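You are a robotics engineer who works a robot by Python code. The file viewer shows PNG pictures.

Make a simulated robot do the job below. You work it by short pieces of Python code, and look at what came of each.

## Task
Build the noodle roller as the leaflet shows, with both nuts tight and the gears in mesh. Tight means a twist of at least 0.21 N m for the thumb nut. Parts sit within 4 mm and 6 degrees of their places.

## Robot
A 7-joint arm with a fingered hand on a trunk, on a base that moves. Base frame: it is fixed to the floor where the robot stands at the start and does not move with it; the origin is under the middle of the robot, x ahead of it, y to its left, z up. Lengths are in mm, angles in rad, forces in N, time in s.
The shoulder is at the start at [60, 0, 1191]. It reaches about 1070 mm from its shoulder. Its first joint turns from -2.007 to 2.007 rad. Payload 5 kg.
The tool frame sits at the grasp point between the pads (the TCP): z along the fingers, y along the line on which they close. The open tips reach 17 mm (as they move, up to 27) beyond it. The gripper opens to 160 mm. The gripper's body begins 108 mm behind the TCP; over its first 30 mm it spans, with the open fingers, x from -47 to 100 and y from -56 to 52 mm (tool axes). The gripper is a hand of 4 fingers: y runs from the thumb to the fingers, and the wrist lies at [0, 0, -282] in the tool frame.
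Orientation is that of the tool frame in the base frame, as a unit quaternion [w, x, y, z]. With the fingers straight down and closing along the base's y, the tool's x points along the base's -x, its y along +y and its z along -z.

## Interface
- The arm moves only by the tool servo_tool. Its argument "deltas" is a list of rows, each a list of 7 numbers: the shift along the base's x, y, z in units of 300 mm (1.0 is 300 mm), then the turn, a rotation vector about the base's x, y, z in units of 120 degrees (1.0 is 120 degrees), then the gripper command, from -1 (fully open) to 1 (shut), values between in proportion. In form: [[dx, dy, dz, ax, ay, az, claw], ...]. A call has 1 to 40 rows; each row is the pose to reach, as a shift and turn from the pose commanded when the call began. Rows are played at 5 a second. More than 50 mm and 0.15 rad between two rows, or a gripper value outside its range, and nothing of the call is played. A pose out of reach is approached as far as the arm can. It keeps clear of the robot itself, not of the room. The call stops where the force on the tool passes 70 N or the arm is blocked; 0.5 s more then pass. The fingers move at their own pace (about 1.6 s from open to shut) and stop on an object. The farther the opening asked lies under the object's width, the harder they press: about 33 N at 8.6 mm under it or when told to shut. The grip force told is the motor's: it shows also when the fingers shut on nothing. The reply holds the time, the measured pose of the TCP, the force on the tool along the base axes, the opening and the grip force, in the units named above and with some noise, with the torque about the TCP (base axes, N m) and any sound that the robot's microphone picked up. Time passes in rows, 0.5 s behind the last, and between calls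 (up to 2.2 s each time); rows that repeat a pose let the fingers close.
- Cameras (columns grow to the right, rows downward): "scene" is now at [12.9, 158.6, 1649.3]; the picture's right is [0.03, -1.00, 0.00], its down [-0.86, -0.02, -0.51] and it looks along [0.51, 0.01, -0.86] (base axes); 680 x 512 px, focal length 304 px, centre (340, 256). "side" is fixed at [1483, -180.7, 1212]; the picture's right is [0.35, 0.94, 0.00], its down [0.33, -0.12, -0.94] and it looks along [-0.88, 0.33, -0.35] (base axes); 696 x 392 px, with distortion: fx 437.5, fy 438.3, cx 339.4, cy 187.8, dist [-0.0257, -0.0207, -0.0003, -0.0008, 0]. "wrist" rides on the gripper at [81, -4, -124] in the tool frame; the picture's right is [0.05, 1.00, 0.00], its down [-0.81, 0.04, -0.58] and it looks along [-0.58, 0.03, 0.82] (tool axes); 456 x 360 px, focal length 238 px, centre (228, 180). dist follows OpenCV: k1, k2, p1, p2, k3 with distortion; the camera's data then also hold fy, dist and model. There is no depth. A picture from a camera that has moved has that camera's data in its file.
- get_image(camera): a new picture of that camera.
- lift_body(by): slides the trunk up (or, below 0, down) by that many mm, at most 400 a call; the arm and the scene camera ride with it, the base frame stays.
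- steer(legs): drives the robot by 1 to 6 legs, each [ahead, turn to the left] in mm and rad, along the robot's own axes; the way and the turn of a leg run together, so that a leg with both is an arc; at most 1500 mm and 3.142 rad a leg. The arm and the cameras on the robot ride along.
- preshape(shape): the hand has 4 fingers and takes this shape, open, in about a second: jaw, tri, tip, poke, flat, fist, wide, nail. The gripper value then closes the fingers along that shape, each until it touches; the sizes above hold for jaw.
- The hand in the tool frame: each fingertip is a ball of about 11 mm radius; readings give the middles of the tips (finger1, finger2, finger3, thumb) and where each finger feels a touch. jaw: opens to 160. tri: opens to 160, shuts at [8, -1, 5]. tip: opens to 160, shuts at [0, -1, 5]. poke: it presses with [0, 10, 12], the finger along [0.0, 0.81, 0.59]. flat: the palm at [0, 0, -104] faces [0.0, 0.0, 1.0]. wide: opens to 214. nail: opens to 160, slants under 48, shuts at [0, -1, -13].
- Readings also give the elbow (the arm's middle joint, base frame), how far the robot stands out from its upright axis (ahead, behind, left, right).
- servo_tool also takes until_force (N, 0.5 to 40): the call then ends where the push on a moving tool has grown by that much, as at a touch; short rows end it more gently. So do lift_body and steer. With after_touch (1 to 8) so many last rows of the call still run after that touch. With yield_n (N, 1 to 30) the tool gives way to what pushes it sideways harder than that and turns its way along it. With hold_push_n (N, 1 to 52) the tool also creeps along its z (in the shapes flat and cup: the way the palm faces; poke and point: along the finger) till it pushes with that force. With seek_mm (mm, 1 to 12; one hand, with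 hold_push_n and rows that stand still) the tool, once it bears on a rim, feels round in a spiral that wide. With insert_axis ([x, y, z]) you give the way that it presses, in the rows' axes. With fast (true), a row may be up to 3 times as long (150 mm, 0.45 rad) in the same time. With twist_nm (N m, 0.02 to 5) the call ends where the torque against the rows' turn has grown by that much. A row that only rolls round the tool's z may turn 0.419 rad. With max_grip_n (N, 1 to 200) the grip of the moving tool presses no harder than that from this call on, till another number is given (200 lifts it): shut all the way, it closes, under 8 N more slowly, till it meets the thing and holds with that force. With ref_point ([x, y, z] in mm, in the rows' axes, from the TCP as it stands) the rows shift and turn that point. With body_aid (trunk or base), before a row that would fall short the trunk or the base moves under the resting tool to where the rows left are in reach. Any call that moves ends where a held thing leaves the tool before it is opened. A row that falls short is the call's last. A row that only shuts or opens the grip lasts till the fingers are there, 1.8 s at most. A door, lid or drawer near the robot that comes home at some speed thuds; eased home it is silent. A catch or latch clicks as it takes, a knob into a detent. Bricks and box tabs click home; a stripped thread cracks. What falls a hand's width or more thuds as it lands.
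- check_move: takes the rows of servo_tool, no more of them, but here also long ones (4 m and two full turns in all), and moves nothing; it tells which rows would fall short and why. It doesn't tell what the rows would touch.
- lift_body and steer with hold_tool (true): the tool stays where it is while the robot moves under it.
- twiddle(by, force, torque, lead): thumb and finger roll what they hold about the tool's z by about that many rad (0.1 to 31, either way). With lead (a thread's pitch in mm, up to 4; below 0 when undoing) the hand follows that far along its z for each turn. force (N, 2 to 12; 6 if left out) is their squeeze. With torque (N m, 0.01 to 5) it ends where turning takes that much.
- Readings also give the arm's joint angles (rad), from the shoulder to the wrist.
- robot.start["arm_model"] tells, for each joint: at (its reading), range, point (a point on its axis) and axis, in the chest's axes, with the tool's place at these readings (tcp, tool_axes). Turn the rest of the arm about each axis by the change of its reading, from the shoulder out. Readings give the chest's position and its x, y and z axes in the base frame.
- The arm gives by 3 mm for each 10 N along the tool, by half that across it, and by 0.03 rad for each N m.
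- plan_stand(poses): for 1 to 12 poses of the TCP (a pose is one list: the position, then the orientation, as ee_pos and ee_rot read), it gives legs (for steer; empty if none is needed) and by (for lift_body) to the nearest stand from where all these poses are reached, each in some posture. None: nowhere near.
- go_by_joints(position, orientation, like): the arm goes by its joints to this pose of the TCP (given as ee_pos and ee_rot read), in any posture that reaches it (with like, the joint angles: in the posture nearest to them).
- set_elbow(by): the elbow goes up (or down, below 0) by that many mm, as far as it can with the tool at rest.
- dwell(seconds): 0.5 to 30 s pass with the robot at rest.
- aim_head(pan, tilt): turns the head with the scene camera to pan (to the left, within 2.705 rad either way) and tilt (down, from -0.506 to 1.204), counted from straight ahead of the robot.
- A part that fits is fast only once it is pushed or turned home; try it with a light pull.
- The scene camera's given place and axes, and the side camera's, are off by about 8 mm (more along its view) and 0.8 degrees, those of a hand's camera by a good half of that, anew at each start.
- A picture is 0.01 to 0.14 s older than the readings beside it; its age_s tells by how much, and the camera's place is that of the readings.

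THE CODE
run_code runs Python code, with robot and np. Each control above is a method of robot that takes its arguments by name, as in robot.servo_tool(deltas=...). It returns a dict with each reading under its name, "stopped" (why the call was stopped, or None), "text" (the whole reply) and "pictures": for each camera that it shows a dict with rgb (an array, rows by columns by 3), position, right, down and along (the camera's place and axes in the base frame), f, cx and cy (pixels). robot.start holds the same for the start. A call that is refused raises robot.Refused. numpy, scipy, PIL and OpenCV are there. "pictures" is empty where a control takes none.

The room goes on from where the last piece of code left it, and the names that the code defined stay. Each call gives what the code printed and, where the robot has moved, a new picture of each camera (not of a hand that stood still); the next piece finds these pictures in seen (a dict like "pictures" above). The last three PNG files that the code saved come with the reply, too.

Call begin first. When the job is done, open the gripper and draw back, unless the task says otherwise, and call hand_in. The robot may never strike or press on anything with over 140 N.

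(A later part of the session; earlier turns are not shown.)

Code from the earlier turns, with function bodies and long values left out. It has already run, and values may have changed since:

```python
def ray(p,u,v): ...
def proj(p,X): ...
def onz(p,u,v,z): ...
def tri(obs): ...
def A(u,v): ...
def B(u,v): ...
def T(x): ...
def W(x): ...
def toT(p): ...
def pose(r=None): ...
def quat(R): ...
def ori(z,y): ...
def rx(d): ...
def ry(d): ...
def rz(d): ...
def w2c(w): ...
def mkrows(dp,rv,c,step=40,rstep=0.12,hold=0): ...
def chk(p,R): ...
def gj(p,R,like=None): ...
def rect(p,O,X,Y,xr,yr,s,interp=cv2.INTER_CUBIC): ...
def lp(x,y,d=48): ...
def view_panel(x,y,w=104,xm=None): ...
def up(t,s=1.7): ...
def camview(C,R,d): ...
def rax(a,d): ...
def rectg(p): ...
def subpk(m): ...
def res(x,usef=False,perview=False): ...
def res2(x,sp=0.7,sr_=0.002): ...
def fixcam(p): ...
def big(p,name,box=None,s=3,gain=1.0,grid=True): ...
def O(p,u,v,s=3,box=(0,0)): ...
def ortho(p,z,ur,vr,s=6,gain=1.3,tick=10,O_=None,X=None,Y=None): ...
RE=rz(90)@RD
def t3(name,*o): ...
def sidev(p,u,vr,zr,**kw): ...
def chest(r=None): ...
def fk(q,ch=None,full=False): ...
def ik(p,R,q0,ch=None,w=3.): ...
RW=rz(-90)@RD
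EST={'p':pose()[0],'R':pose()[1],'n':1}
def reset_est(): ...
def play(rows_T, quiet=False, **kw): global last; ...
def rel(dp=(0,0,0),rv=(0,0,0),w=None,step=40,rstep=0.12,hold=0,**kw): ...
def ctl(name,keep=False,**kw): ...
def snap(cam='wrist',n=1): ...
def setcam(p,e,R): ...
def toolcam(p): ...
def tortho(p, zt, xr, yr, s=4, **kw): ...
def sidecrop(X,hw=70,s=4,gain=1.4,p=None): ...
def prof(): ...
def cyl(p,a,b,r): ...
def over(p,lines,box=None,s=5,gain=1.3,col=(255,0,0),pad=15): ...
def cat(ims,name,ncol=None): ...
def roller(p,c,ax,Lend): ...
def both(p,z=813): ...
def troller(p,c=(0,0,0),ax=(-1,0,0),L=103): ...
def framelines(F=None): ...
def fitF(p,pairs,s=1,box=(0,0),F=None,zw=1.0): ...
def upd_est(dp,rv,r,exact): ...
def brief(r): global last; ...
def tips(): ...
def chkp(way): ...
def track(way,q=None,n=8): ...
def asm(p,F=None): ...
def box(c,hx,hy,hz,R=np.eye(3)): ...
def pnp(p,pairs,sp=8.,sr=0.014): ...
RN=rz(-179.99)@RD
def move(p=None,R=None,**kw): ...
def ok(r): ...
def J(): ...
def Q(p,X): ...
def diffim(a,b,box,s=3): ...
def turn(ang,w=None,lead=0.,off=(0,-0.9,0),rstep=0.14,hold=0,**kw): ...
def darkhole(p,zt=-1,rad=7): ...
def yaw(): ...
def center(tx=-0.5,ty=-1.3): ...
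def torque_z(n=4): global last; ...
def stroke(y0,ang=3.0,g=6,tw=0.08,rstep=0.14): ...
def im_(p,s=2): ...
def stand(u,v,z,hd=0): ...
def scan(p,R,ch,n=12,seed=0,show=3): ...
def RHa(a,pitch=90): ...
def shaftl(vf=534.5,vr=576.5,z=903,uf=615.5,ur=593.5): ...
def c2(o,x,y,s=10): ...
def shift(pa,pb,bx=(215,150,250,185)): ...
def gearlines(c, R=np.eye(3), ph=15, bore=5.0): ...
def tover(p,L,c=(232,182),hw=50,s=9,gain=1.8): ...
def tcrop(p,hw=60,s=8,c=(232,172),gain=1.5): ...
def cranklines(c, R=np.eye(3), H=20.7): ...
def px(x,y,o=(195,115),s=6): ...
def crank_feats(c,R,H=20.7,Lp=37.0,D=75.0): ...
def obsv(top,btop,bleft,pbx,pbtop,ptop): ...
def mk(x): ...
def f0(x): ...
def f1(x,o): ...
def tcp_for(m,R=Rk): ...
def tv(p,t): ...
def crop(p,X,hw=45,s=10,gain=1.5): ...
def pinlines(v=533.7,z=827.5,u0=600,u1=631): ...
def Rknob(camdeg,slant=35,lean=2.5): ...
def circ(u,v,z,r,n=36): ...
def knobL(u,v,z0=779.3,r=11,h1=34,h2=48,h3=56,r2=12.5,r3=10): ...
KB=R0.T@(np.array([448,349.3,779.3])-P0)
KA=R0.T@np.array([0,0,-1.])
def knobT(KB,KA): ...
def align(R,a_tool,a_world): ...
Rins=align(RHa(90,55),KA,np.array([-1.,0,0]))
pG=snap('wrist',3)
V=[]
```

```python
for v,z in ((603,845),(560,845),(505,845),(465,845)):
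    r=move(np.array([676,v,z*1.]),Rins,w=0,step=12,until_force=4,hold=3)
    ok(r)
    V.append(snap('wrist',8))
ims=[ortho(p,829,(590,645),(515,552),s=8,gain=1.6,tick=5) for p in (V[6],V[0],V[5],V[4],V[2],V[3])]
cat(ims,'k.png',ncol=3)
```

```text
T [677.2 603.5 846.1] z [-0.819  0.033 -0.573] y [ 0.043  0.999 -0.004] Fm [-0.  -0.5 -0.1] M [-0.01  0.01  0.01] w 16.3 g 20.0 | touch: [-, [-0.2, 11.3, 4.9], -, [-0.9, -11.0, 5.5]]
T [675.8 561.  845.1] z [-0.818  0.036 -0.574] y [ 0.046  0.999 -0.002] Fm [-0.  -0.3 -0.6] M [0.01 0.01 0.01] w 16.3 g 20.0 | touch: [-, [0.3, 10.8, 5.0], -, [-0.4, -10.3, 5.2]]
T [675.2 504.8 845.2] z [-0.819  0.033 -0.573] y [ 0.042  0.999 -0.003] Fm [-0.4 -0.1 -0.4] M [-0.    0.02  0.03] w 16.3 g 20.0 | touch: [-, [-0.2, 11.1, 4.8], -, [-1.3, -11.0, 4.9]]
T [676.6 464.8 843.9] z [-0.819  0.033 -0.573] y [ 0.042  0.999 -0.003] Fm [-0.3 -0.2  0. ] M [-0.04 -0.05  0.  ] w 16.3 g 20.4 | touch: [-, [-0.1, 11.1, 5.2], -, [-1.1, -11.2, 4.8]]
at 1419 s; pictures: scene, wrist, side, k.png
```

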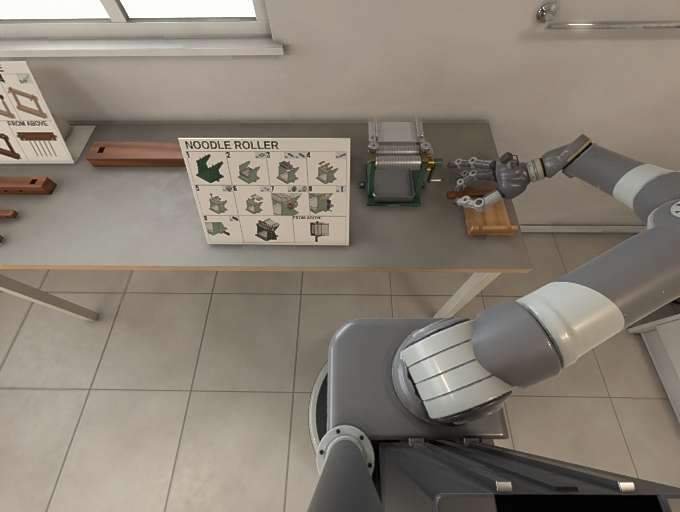

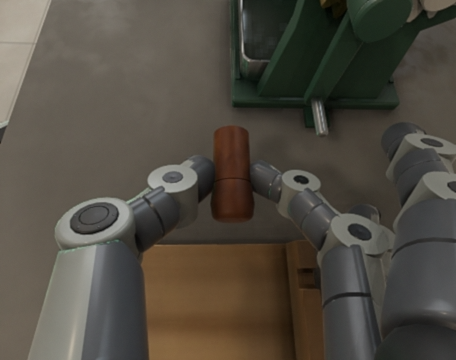

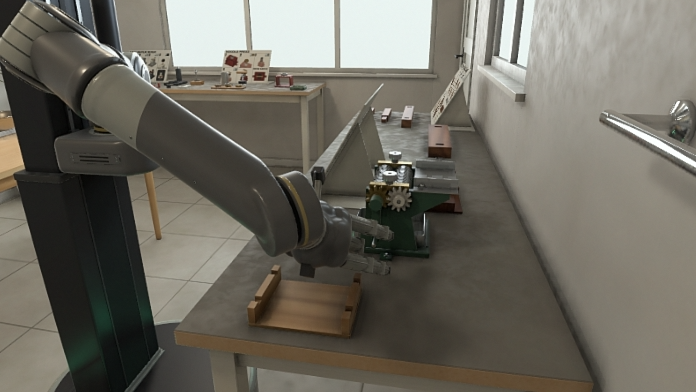

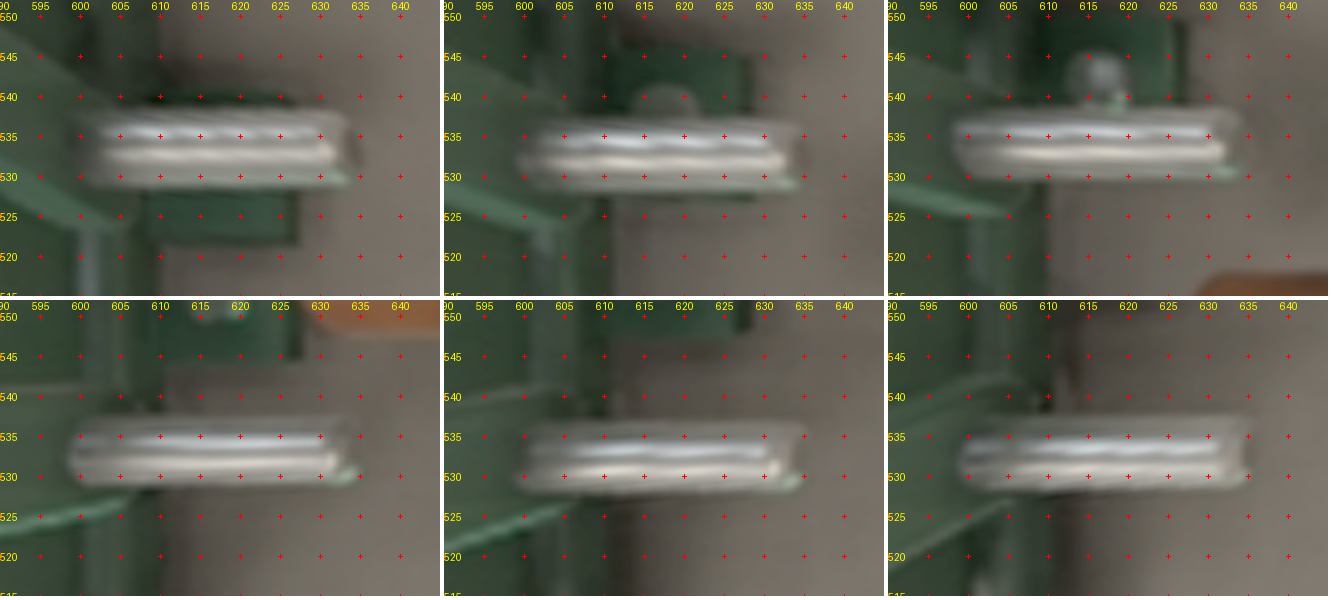

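```python
ims=[ortho(p,791,(555,610),(460,650),s=4,gain=1.9,tick=10) for p in (V[6],V[0],V[5],V[4],V[2],V[3])]
cat(ims,'k.png',ncol=6)
for p in (V[6],V[0],V[5],V[4],V[2],V[3]): print(p['est'][0],p['ee'][0] if isinstance(p['ee'],tuple) else p['ee'],p['position'])
```

```text
[676.115 464.955 844.78 ] [676.573 464.776 843.9  ] [724.628 455.842 981.4  ]
[682.142 488.136 849.86 ] [682.708 488.681 849.3  ] [730.608 478.961 986.492]
[675.838 504.964 845.04 ] [675.192 504.818 845.2  ] [724.351 495.85  981.66 ]
[675.952 560.197 845.02 ] [675.762 560.985 845.1  ] [724.409 551.03  981.656]
[681.995 578.383 849.86 ] [681.976 579.917 849.3  ] [730.499 569.278 986.484]
[676.237 603.108 845.22 ] [677.187 603.538 846.1  ] [724.741 594.002 981.844]
at 1419 s; pictures: k.png
```

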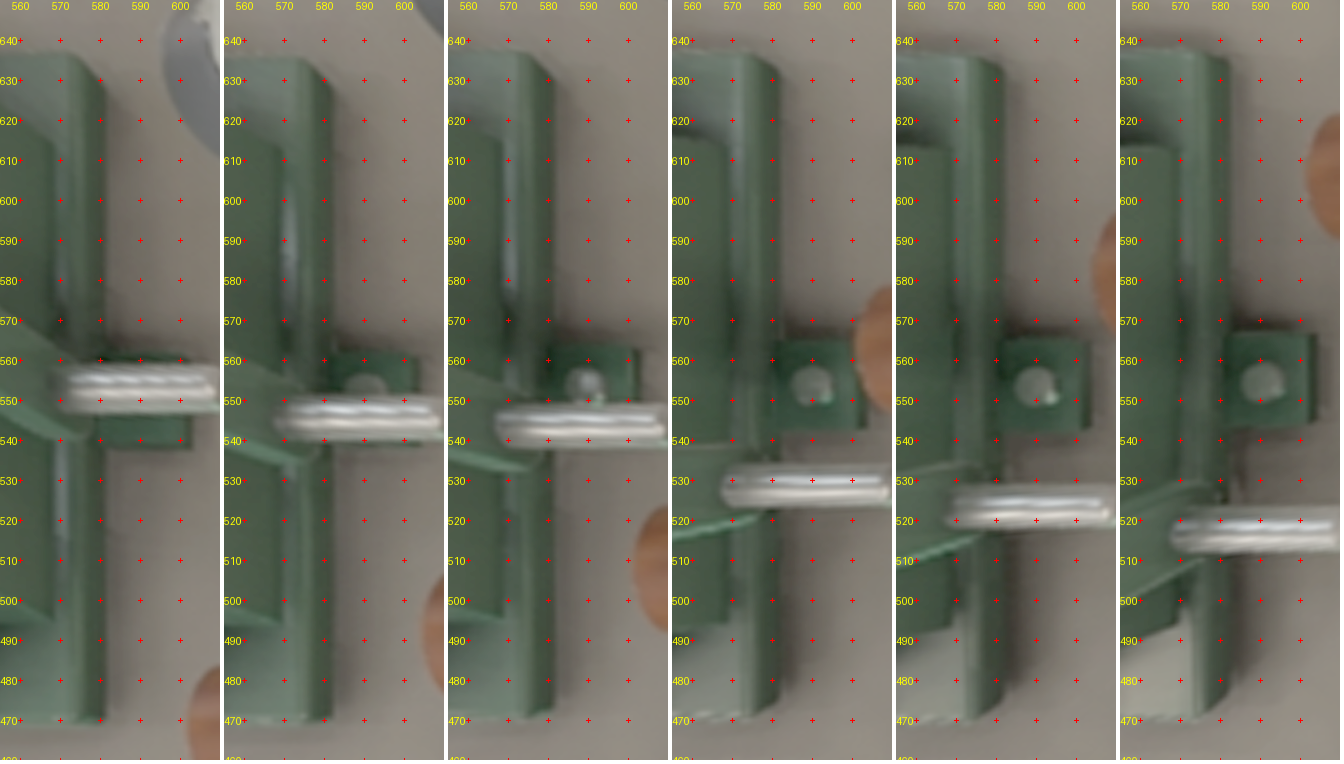

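```python
off=Rins@KB
def mouth(u,v=533.2,z=830.2): return np.array([u,v,z])-off
r=move(np.array([676,533.7,845.]),Rins,w=0,step=12,until_force=4)
r=move(mouth(640),Rins,w=0,step=4,until_force=3,hold=4)
pH=snap('wrist',8)
def knobW(p):
    P,R=p['est']; return [ (R@l.T).T+P for l in knobT(KB,KA)]
im1=over(pH,pinlines(533.2,830,601,633.5)+knobW(pH),s=7,gain=1.7,pad=15)
im2=ortho(pH,830,(590,700),(510,556),s=8,gain=1.6,tick=5)
cat([im1,im2],'k.png')
print(EST['p']+EST['R']@KB, EST['R']@KA)
```

```text
T [675.2 534.4 844. ] z [-0.818  0.039 -0.574] y [0.043 0.999 0.006] F [-0.6 -0.4 -0.1] M [ 0.02 -0.01  0.03] w 16.3 g 20.0 | touch: [-, [-0.3, 11.2, 4.4], -, [-1.0, -10.8, 4.6]]
T [674.7 533.6 833.3] z [-0.818  0.039 -0.574] y [0.043 0.999 0.006] Fm [-0.1 -0.3 -0.2] M [-0.02 -0.   -0.02] w 16.3 g 20.1 | touch: [-, [0.5, 11.1, 4.8], -, [-1.1, -10.7, 5.4]]
[639.993 533.185 830.227] [-1. -0. -0.]
at 1424 s; pictures: scene, wrist, side, k.png
```

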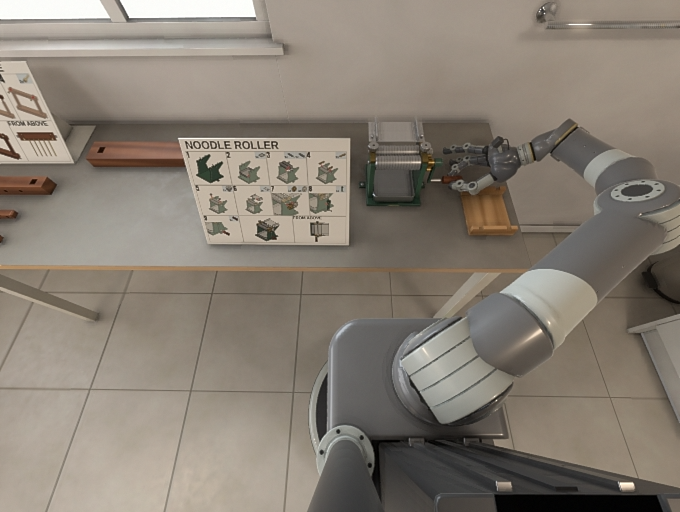

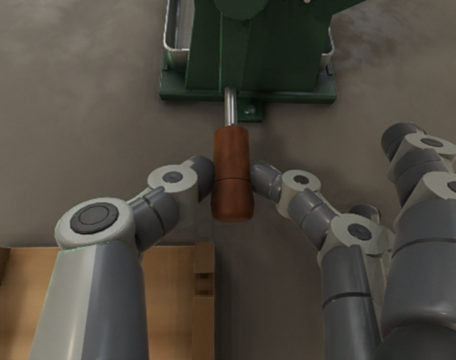

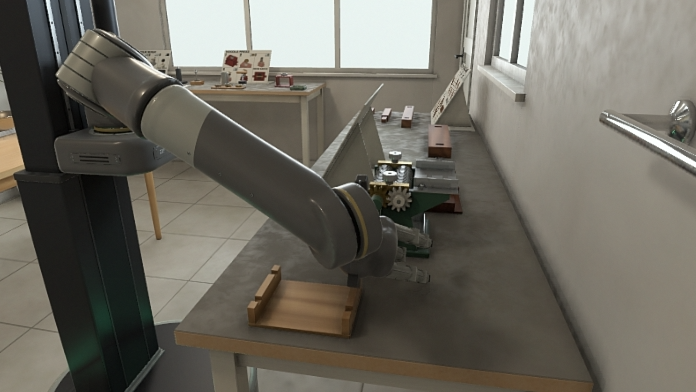

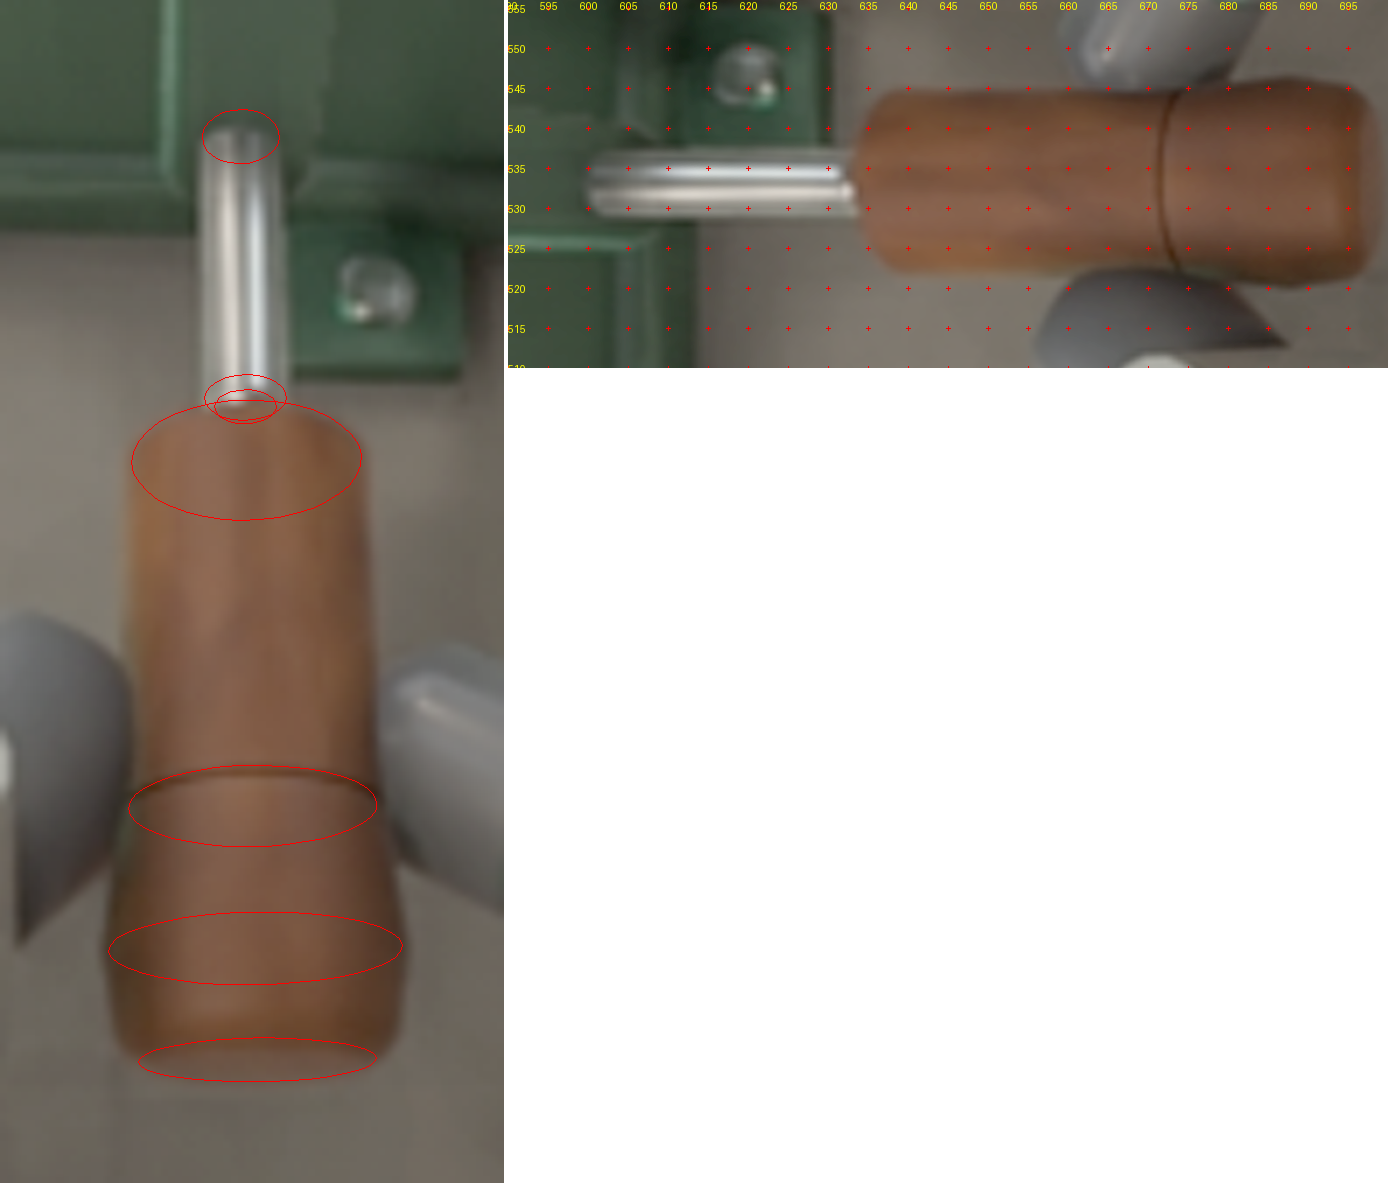

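```python
r=move(mouth(624),Rins,w=0,step=0.8,until_force=2)
print(r['stopped'])
r=ctl('dwell',seconds=0.5)
pI=snap('wrist',6)
im1=over(pI,pinlines(533.2,830,601,633.5)+knobW(pI),s=7,gain=1.7,pad=15)
im2=ortho(pI,830,(590,700),(510,556),s=8,gain=1.6,tick=5)
cat([im1,im2],'k.png')
print(EST['p']+EST['R']@KB, EST['R']@KA)
```

```text
T [659.  534.4 833.8] z [-0.818  0.039 -0.574] y [0.043 0.999 0.006] F [-1.1 -0.2 -2.4] M [-0.05 -0.03 -0.04] w 16.3 g 19.9 | touch: [-, [0.5, 11.0, 5.7], -, [-1.7, -11.2, 5.9]]
None
T [659.  534.4 833.8] z [-0.818  0.037 -0.574] y [0.041 0.999 0.005] Fm [-0.1  0.2 -1.7] M [-0.01 -0.02  0.02] w 16.3 g 20.1 | touch: [-, [0.5, 11.9, 5.3], -, [-0.9, -10.8, 5.7]]
[624.202 533.799 830.826] [-1.    -0.003 -0.002]
at 1429 s; pictures: scene, wrist, side, k.png
```

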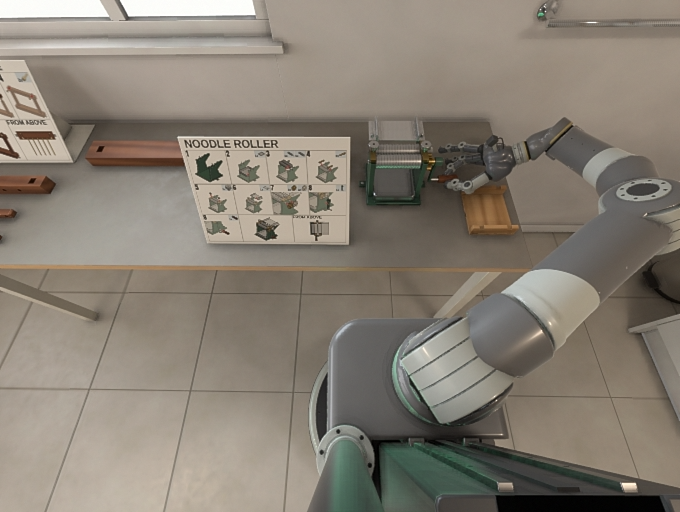

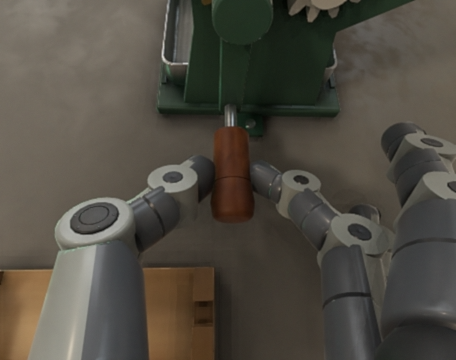

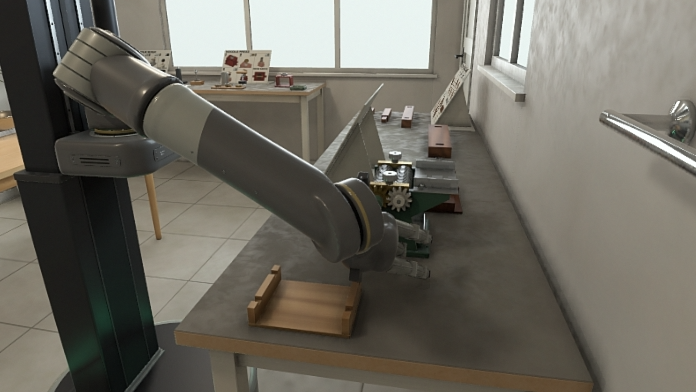

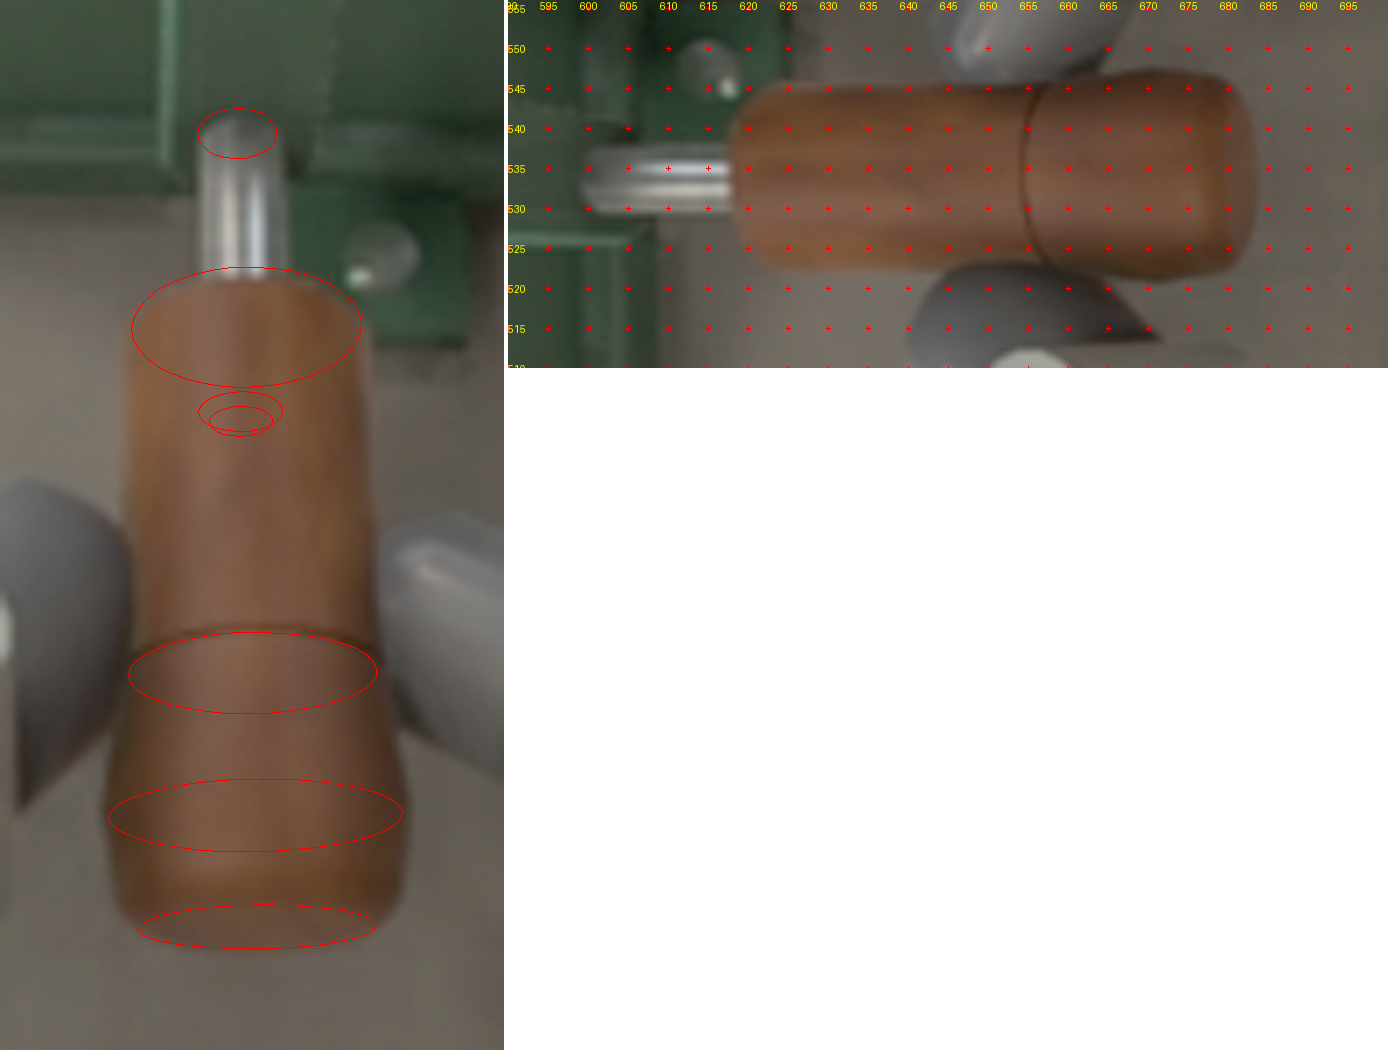

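```python
r=move(mouth(624,533.4,829.2),Rins,w=0,step=0.5,hold=4)
r=move(mouth(624,533.4,828.2),Rins,w=0,step=0.5,hold=4)
pJ=snap('wrist',6)
cat([tover(p,knobT(KB,KA),c=(232,168),hw=58,s=6) for p in (pH,pI,pJ)],'k.png')
```

```text
T [658.2 533.7 831.9] z [-0.822  0.036 -0.568] y [ 0.045  0.999 -0.002] Fm [ 0.   0.1 -0.2] M [0.01 0.01 0.  ] w 16.3 g 19.1 | touch: [-, [0.2, 10.9, 6.1], -, [-1.4, -11.1, 5.0]]
T [659.4 533.8 830.5] z [-0.817  0.037 -0.575] y [ 0.046  0.999 -0.002] Fm [-0.5  0.2  0.3] M [-0.02  0.03  0.  ] w 16.3 g 20.0 | touch: [-, [-0.2, 10.8, 5.1], -, [-0.9, -10.6, 5.5]]
scaled by 0.9047619047619047
at 1432 s; pictures: scene, wrist, side, k.png
```

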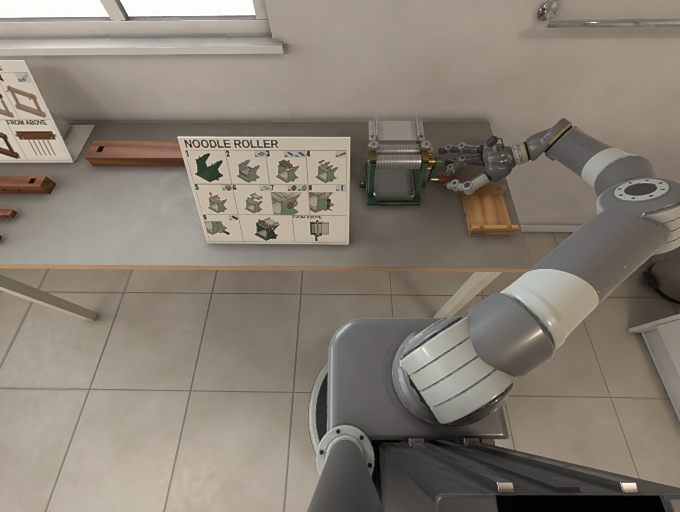

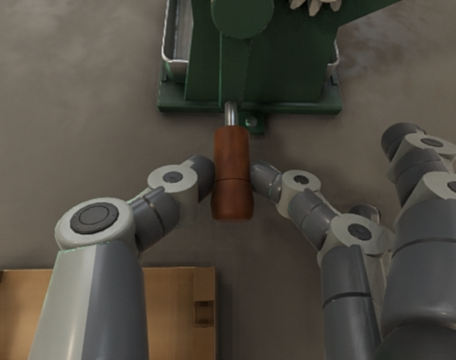

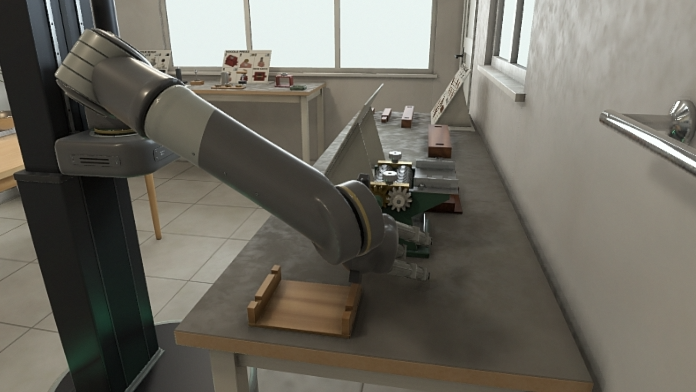

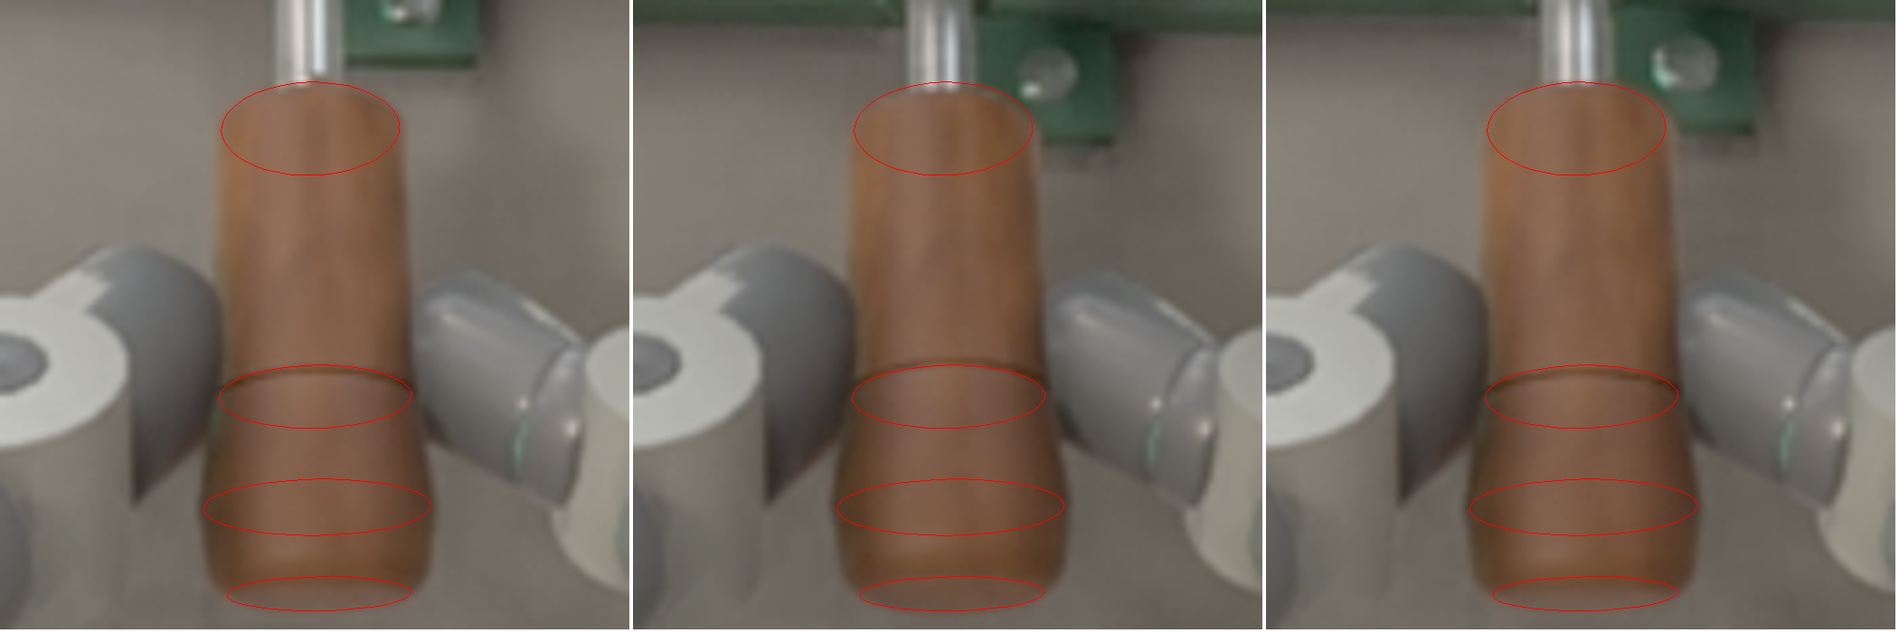

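```python
r=move(mouth(599,533.4,828.4),Rins,w=0,step=1.0,until_force=3)
print(r['stopped'],[l for l in r['text'].split('\n') if 'heard' in l])
r=ctl('dwell',seconds=0.5)
pK=snap('wrist',6)
im1=over(pK,pinlines(533.2,828.4,601,633.5)+knobW(pK),s=7,gain=1.7,pad=25)
im2=ortho(pK,828.4,(580,690),(510,556),s=8,gain=1.6,tick=5)
cat([im1,im2],'k.png')
print(EST['p']+EST['R']@KB, EST['R']@KA)
```

```text
T [636.4 533.4 831.9] z [-0.817  0.037 -0.575] y [ 0.046  0.999 -0.002] F [ 1.6 -1.3  1.4] M [ 0.05 -0.03  0.  ] w 16.0 g 20.3 | touch: [-, [0.0, 10.4, 5.4], -, [-1.0, -10.8, 5.3]] / heard: snap / stopped in row 26: force
stopped in row 26: the force on the tool changed by as much as was asked; the commanded pose now lies on the row's line, as far along as the tool got ['heard: snap']
T [636.4 533.4 831.9] z [-0.817  0.037 -0.575] y [ 0.046  0.999 -0.002] Fm [1.5 0.3 1.3] M [0.   0.01 0.04] w 16.0 g 19.9 | touch: [-, [-0.5, 11.0, 5.1], -, [0.7, -11.2, 5.1]]
[601.584 532.939 828.899] [-1.     0.002 -0.003]
at 1438 s; pictures: scene, wrist, side, k.png
```

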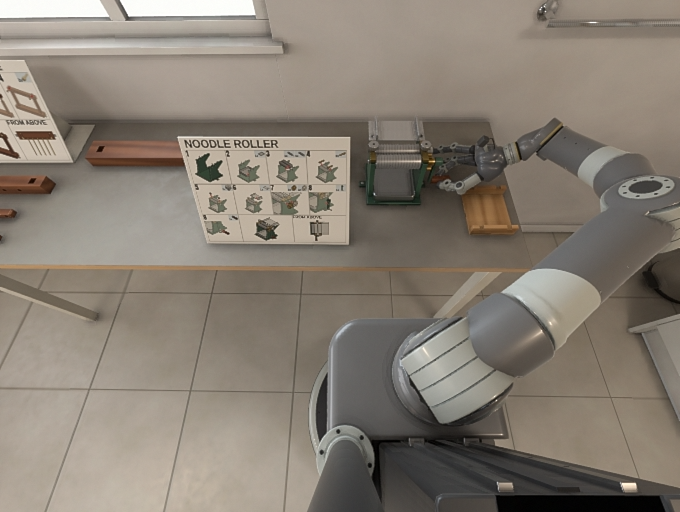

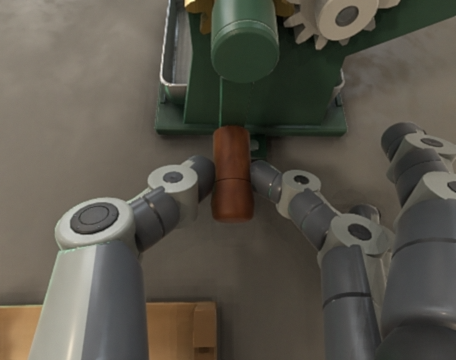

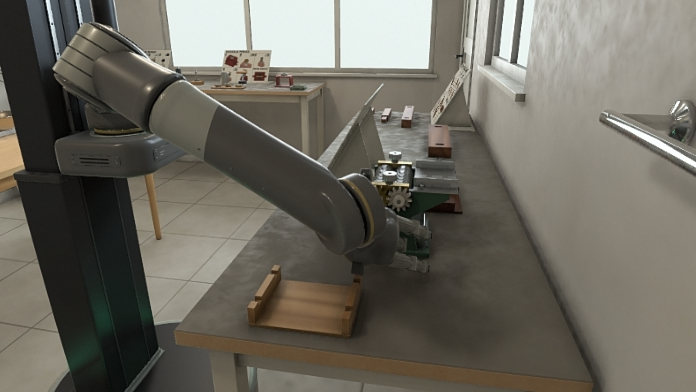

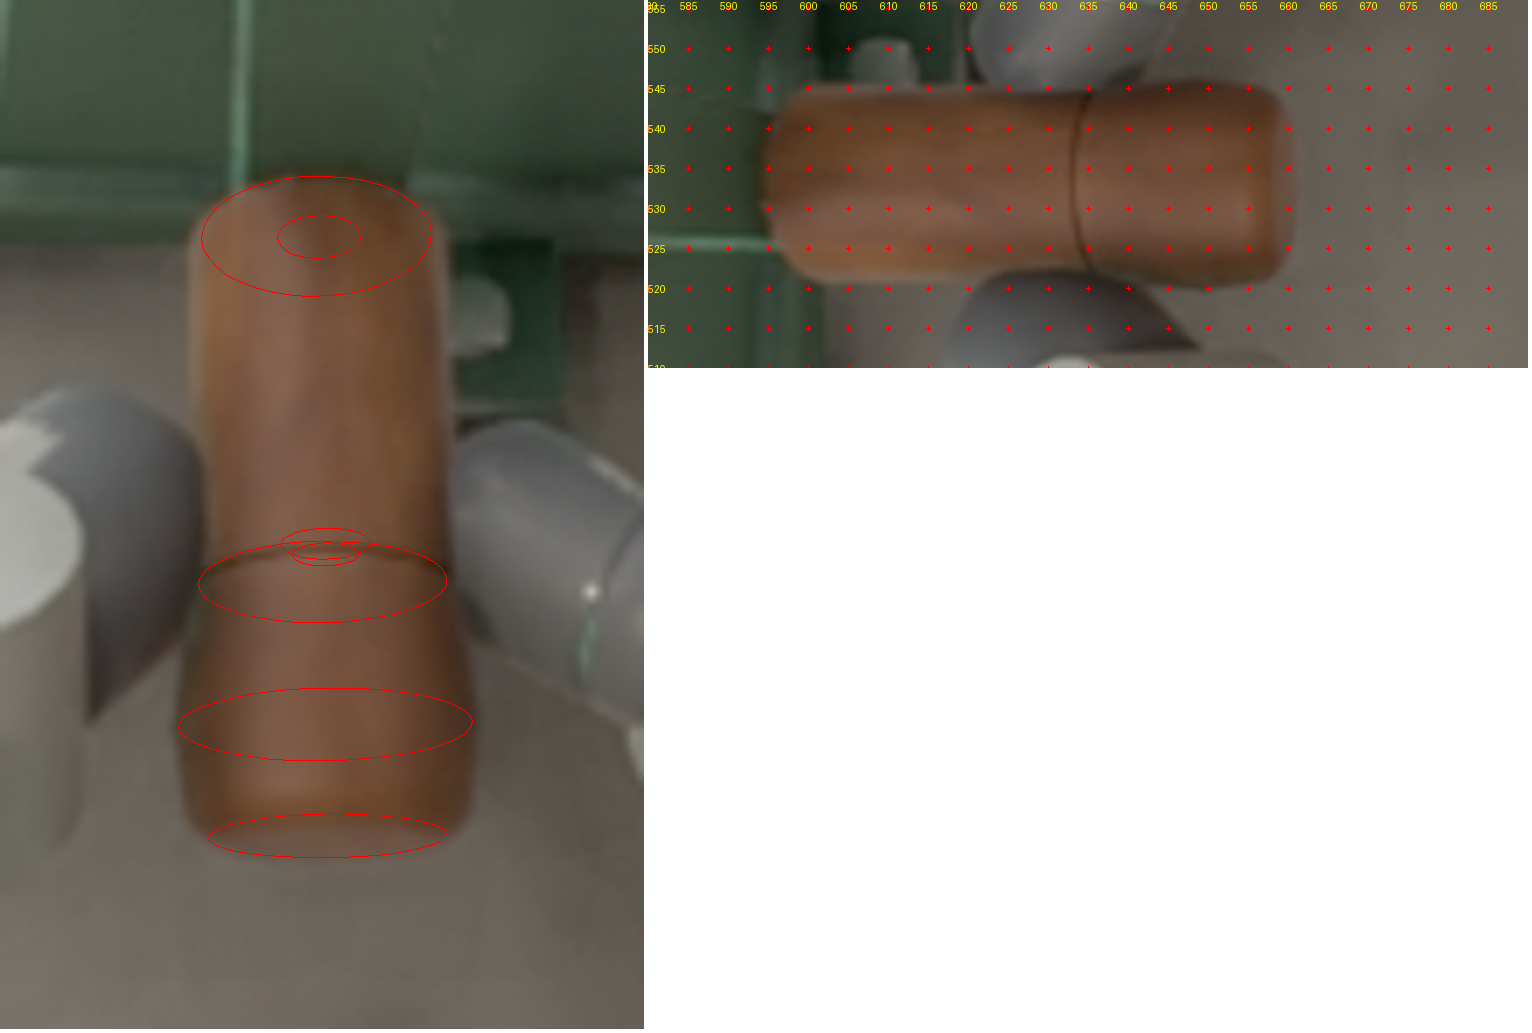

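```python
Phome=EST['p'].copy()
r=move(mouth(598,533.2,828.6),Rins,w=0,step=0.4,until_force=4)
print(r['stopped'])
r=ctl('dwell',seconds=0.5); print(EST['p']+EST['R']@KB)
r=move(mouth(602,533.2,828.6),Rins,w=0,step=0.5,hold=3); print(EST['p']+EST['R']@KB)
r=move(mouth(606,533.2,828.6),Rins,w=0,step=0.3,until_force=2)
print(r['stopped'])
r=ctl('dwell',seconds=0.5); print(EST['p']+EST['R']@KB)
r=move(mouth(601.7,533.2,828.6),Rins,w=0,step=0.5,hold=3); print(EST['p']+EST['R']@KB)
```

```text
T [635.9 533.1 830.8] z [-0.817  0.037 -0.575] y [ 0.046  0.999 -0.002] F [2.8 0.8 0.1] M [-0.03 -0.01 -0.02] w 16.1 g 20.4 | touch: [-, [0.2, 11.0, 4.9], -, [0.1, -11.0, 4.8]] / stopped in row 9: force
stopped in row 9: the force on the tool changed by as much as was asked; the commanded pose now lies on the row's line, as far along as the tool got
T [635.9 533.  830.8] z [-0.816  0.037 -0.577] y [ 0.047  0.999 -0.001] Fm [2.6 0.4 0.5] M [ 0.02 -0.01 -0.02] w 16.1 g 20.0 | touch: [-, [0.0, 11.1, 4.4], -, [-0.7, -11.5, 4.6]]
[601.127 532.554 827.739]
T [636.1 534.7 832.1] z [-0.821  0.034 -0.57 ] y [ 0.043  0.999 -0.002] Fm [ 2.5 -0.6 -1.8] M [ 0.04 -0.02  0.  ] w 16.1 g 20.0 | touch: [-, [0.0, 11.3, 5.4], -, [0.2, -10.9, 5.0]]
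[601.662 533.692 828.963]
T [636.5 534.5 832.1] z [-0.823  0.036 -0.566] y [ 0.045  0.999 -0.002] F [-0.9 -0.1 -0.8] M [-0.01 -0.03 -0.02] w 16.0 g 19.8 | touch: [-, [0.0, 11.4, 5.5], -, [0.4, -11.0, 4.9]] / stopped in row 7: force
stopped in row 7: the force on the tool changed by as much as was asked; the commanded pose now lies on the row's line, as far along as the tool got
T [636.6 534.4 832. ] z [-0.823  0.036 -0.566] y [ 0.045  0.999 -0.002] Fm [-0.7 -0.3 -0.4] M [-0.01 -0.03  0.01] w 16.1 g 19.8 | touch: [-, [0.0, 11.2, 4.1], -, [0.0, -10.4, 4.9]]
[601.739 533.947 829.384]
T [636.5 534.3 830.8] z [-0.816  0.035 -0.577] y [ 0.045  0.999 -0.003] Fm [-0.5  0.6  0.5] M [-0.01  0.04 -0.02] w 16.1 g 20.4 | touch: [-, [0.4, 10.6, 5.4], -, [-1.1, -11.1, 4.7]]
[601.72  533.498 828.177]
at 1446 s; pictures: scene, wrist, side
```

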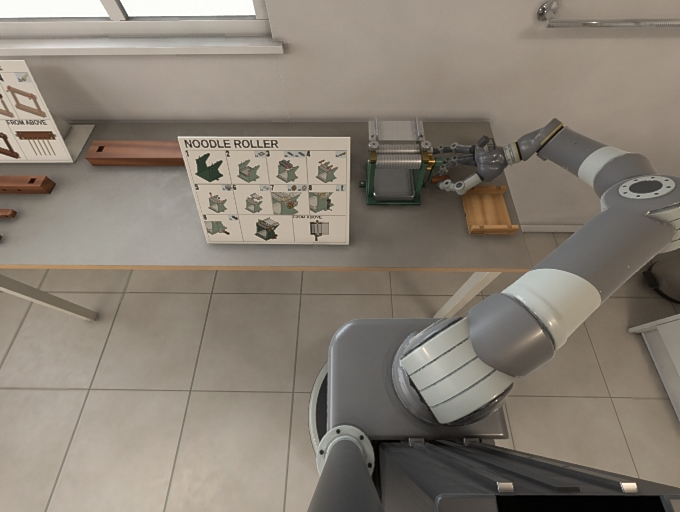

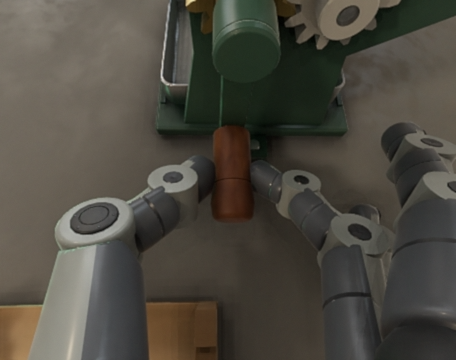

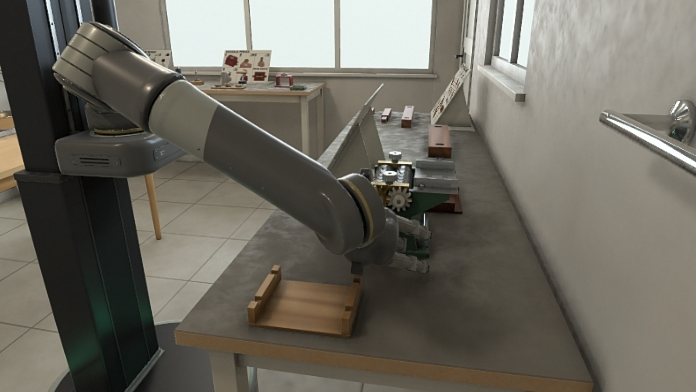

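```python
r=move(mouth(607,533.3,828.5),Rins,w=0,step=0.3,until_force=2.5)
r=ctl('dwell',seconds=0.5); print('pull',EST['p']+EST['R']@KB)
r=move(mouth(601.6,533.3,828.5),Rins,w=0,step=0.5,hold=3)
pT0=snap('wrist',5); sT0=snap('side',5)
def crankpose(a):
    c=np.array([601.6,533.3,903.5]); Rr=rx(a)
    return c+Rr@(mouth(601.6,533.3,828.5)-c), Rr@Rins
p,R=crankpose(4); r=move(p,R,w=0,step=0.7,rstep=0.01,until_force=3)
if r['stopped'] is None:
    p,R=crankpose(8); r=move(p,R,w=0,step=0.7,rstep=0.01,until_force=3)
r=ctl('dwell',seconds=0.5); print(EST['p']+EST['R']@KB)
pT1=snap('wrist',5); sT1=snap('side',5)
cat([sidev(p,583,(500,620),(860,940),s=6) for p in (pT0,pT1)]+[sidecrop(np.array([583,575,903.]),hw=24,s=15,p=p) for p in (sT0,sT1)],'k.png',ncol=2)
```

```text
T [639.8 532.4 831.5] z [-0.817  0.035 -0.576] y [ 0.045  0.999 -0.003] F [-1.7 -0.8  0.8] M [0.   0.   0.03] w 16.0 g 19.9 | touch: [-, [0.6, 10.5, 5.4], -, [-0.2, -9.9, 5.0]] / stopped in row 14: force
T [639.8 532.4 831.5] z [-0.817  0.035 -0.576] y [ 0.045  0.999 -0.003] Fm [-1.5 -0.5  0.3] M [0.04 0.   0.01] w 16.0 g 20.1 | touch: [-, [0.0, 11.0, 4.6], -, [0.6, -11.6, 5.2]]
pull [605.069 531.968 828.485]
T [636.3 534.3 831.8] z [-0.823  0.037 -0.567] y [0.042 0.999 0.005] Fm [ 2.5 -0.5 -0.3] M [ 0.02 -0.01 -0.01] w 16.0 g 19.9 | touch: [-, [-0.5, 10.7, 5.3], -, [0.0, -11.3, 5.1]]
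T [637.4 538.9 831.4] z [-0.819  0.076 -0.569] y [0.041 0.996 0.075] F [-1.  -0.3 -0.5] M [0.03 0.04 0.  ] w 16.0 g 19.9 | touch: [-, [-0.1, 10.1, 6.2], -, [-1.0, -10.4, 4.6]]
T [636.3 543.9 832.4] z [-0.819  0.114 -0.562] y [0.041 0.989 0.14 ] F [-0.7  0.   0.6] M [ 0.01 -0.03 -0.03] w 16.0 g 19.5 | touch: [-, [0.1, 11.5, 5.9], -, [0.5, -10.7, 4.9]]
T [636.2 543.9 832.4] z [-0.819  0.115 -0.562] y [0.042 0.989 0.142] Fm [-0.  -0.5  1.2] M [ 0.    0.   -0.05] w 16.0 g 19.7 | touch: [-, [0.5, 10.8, 5.5], -, [0.0, -11.1, 4.8]]
[601.413 543.732 829.474]
at 1456 s; pictures: scene, wrist, side, k.png
```

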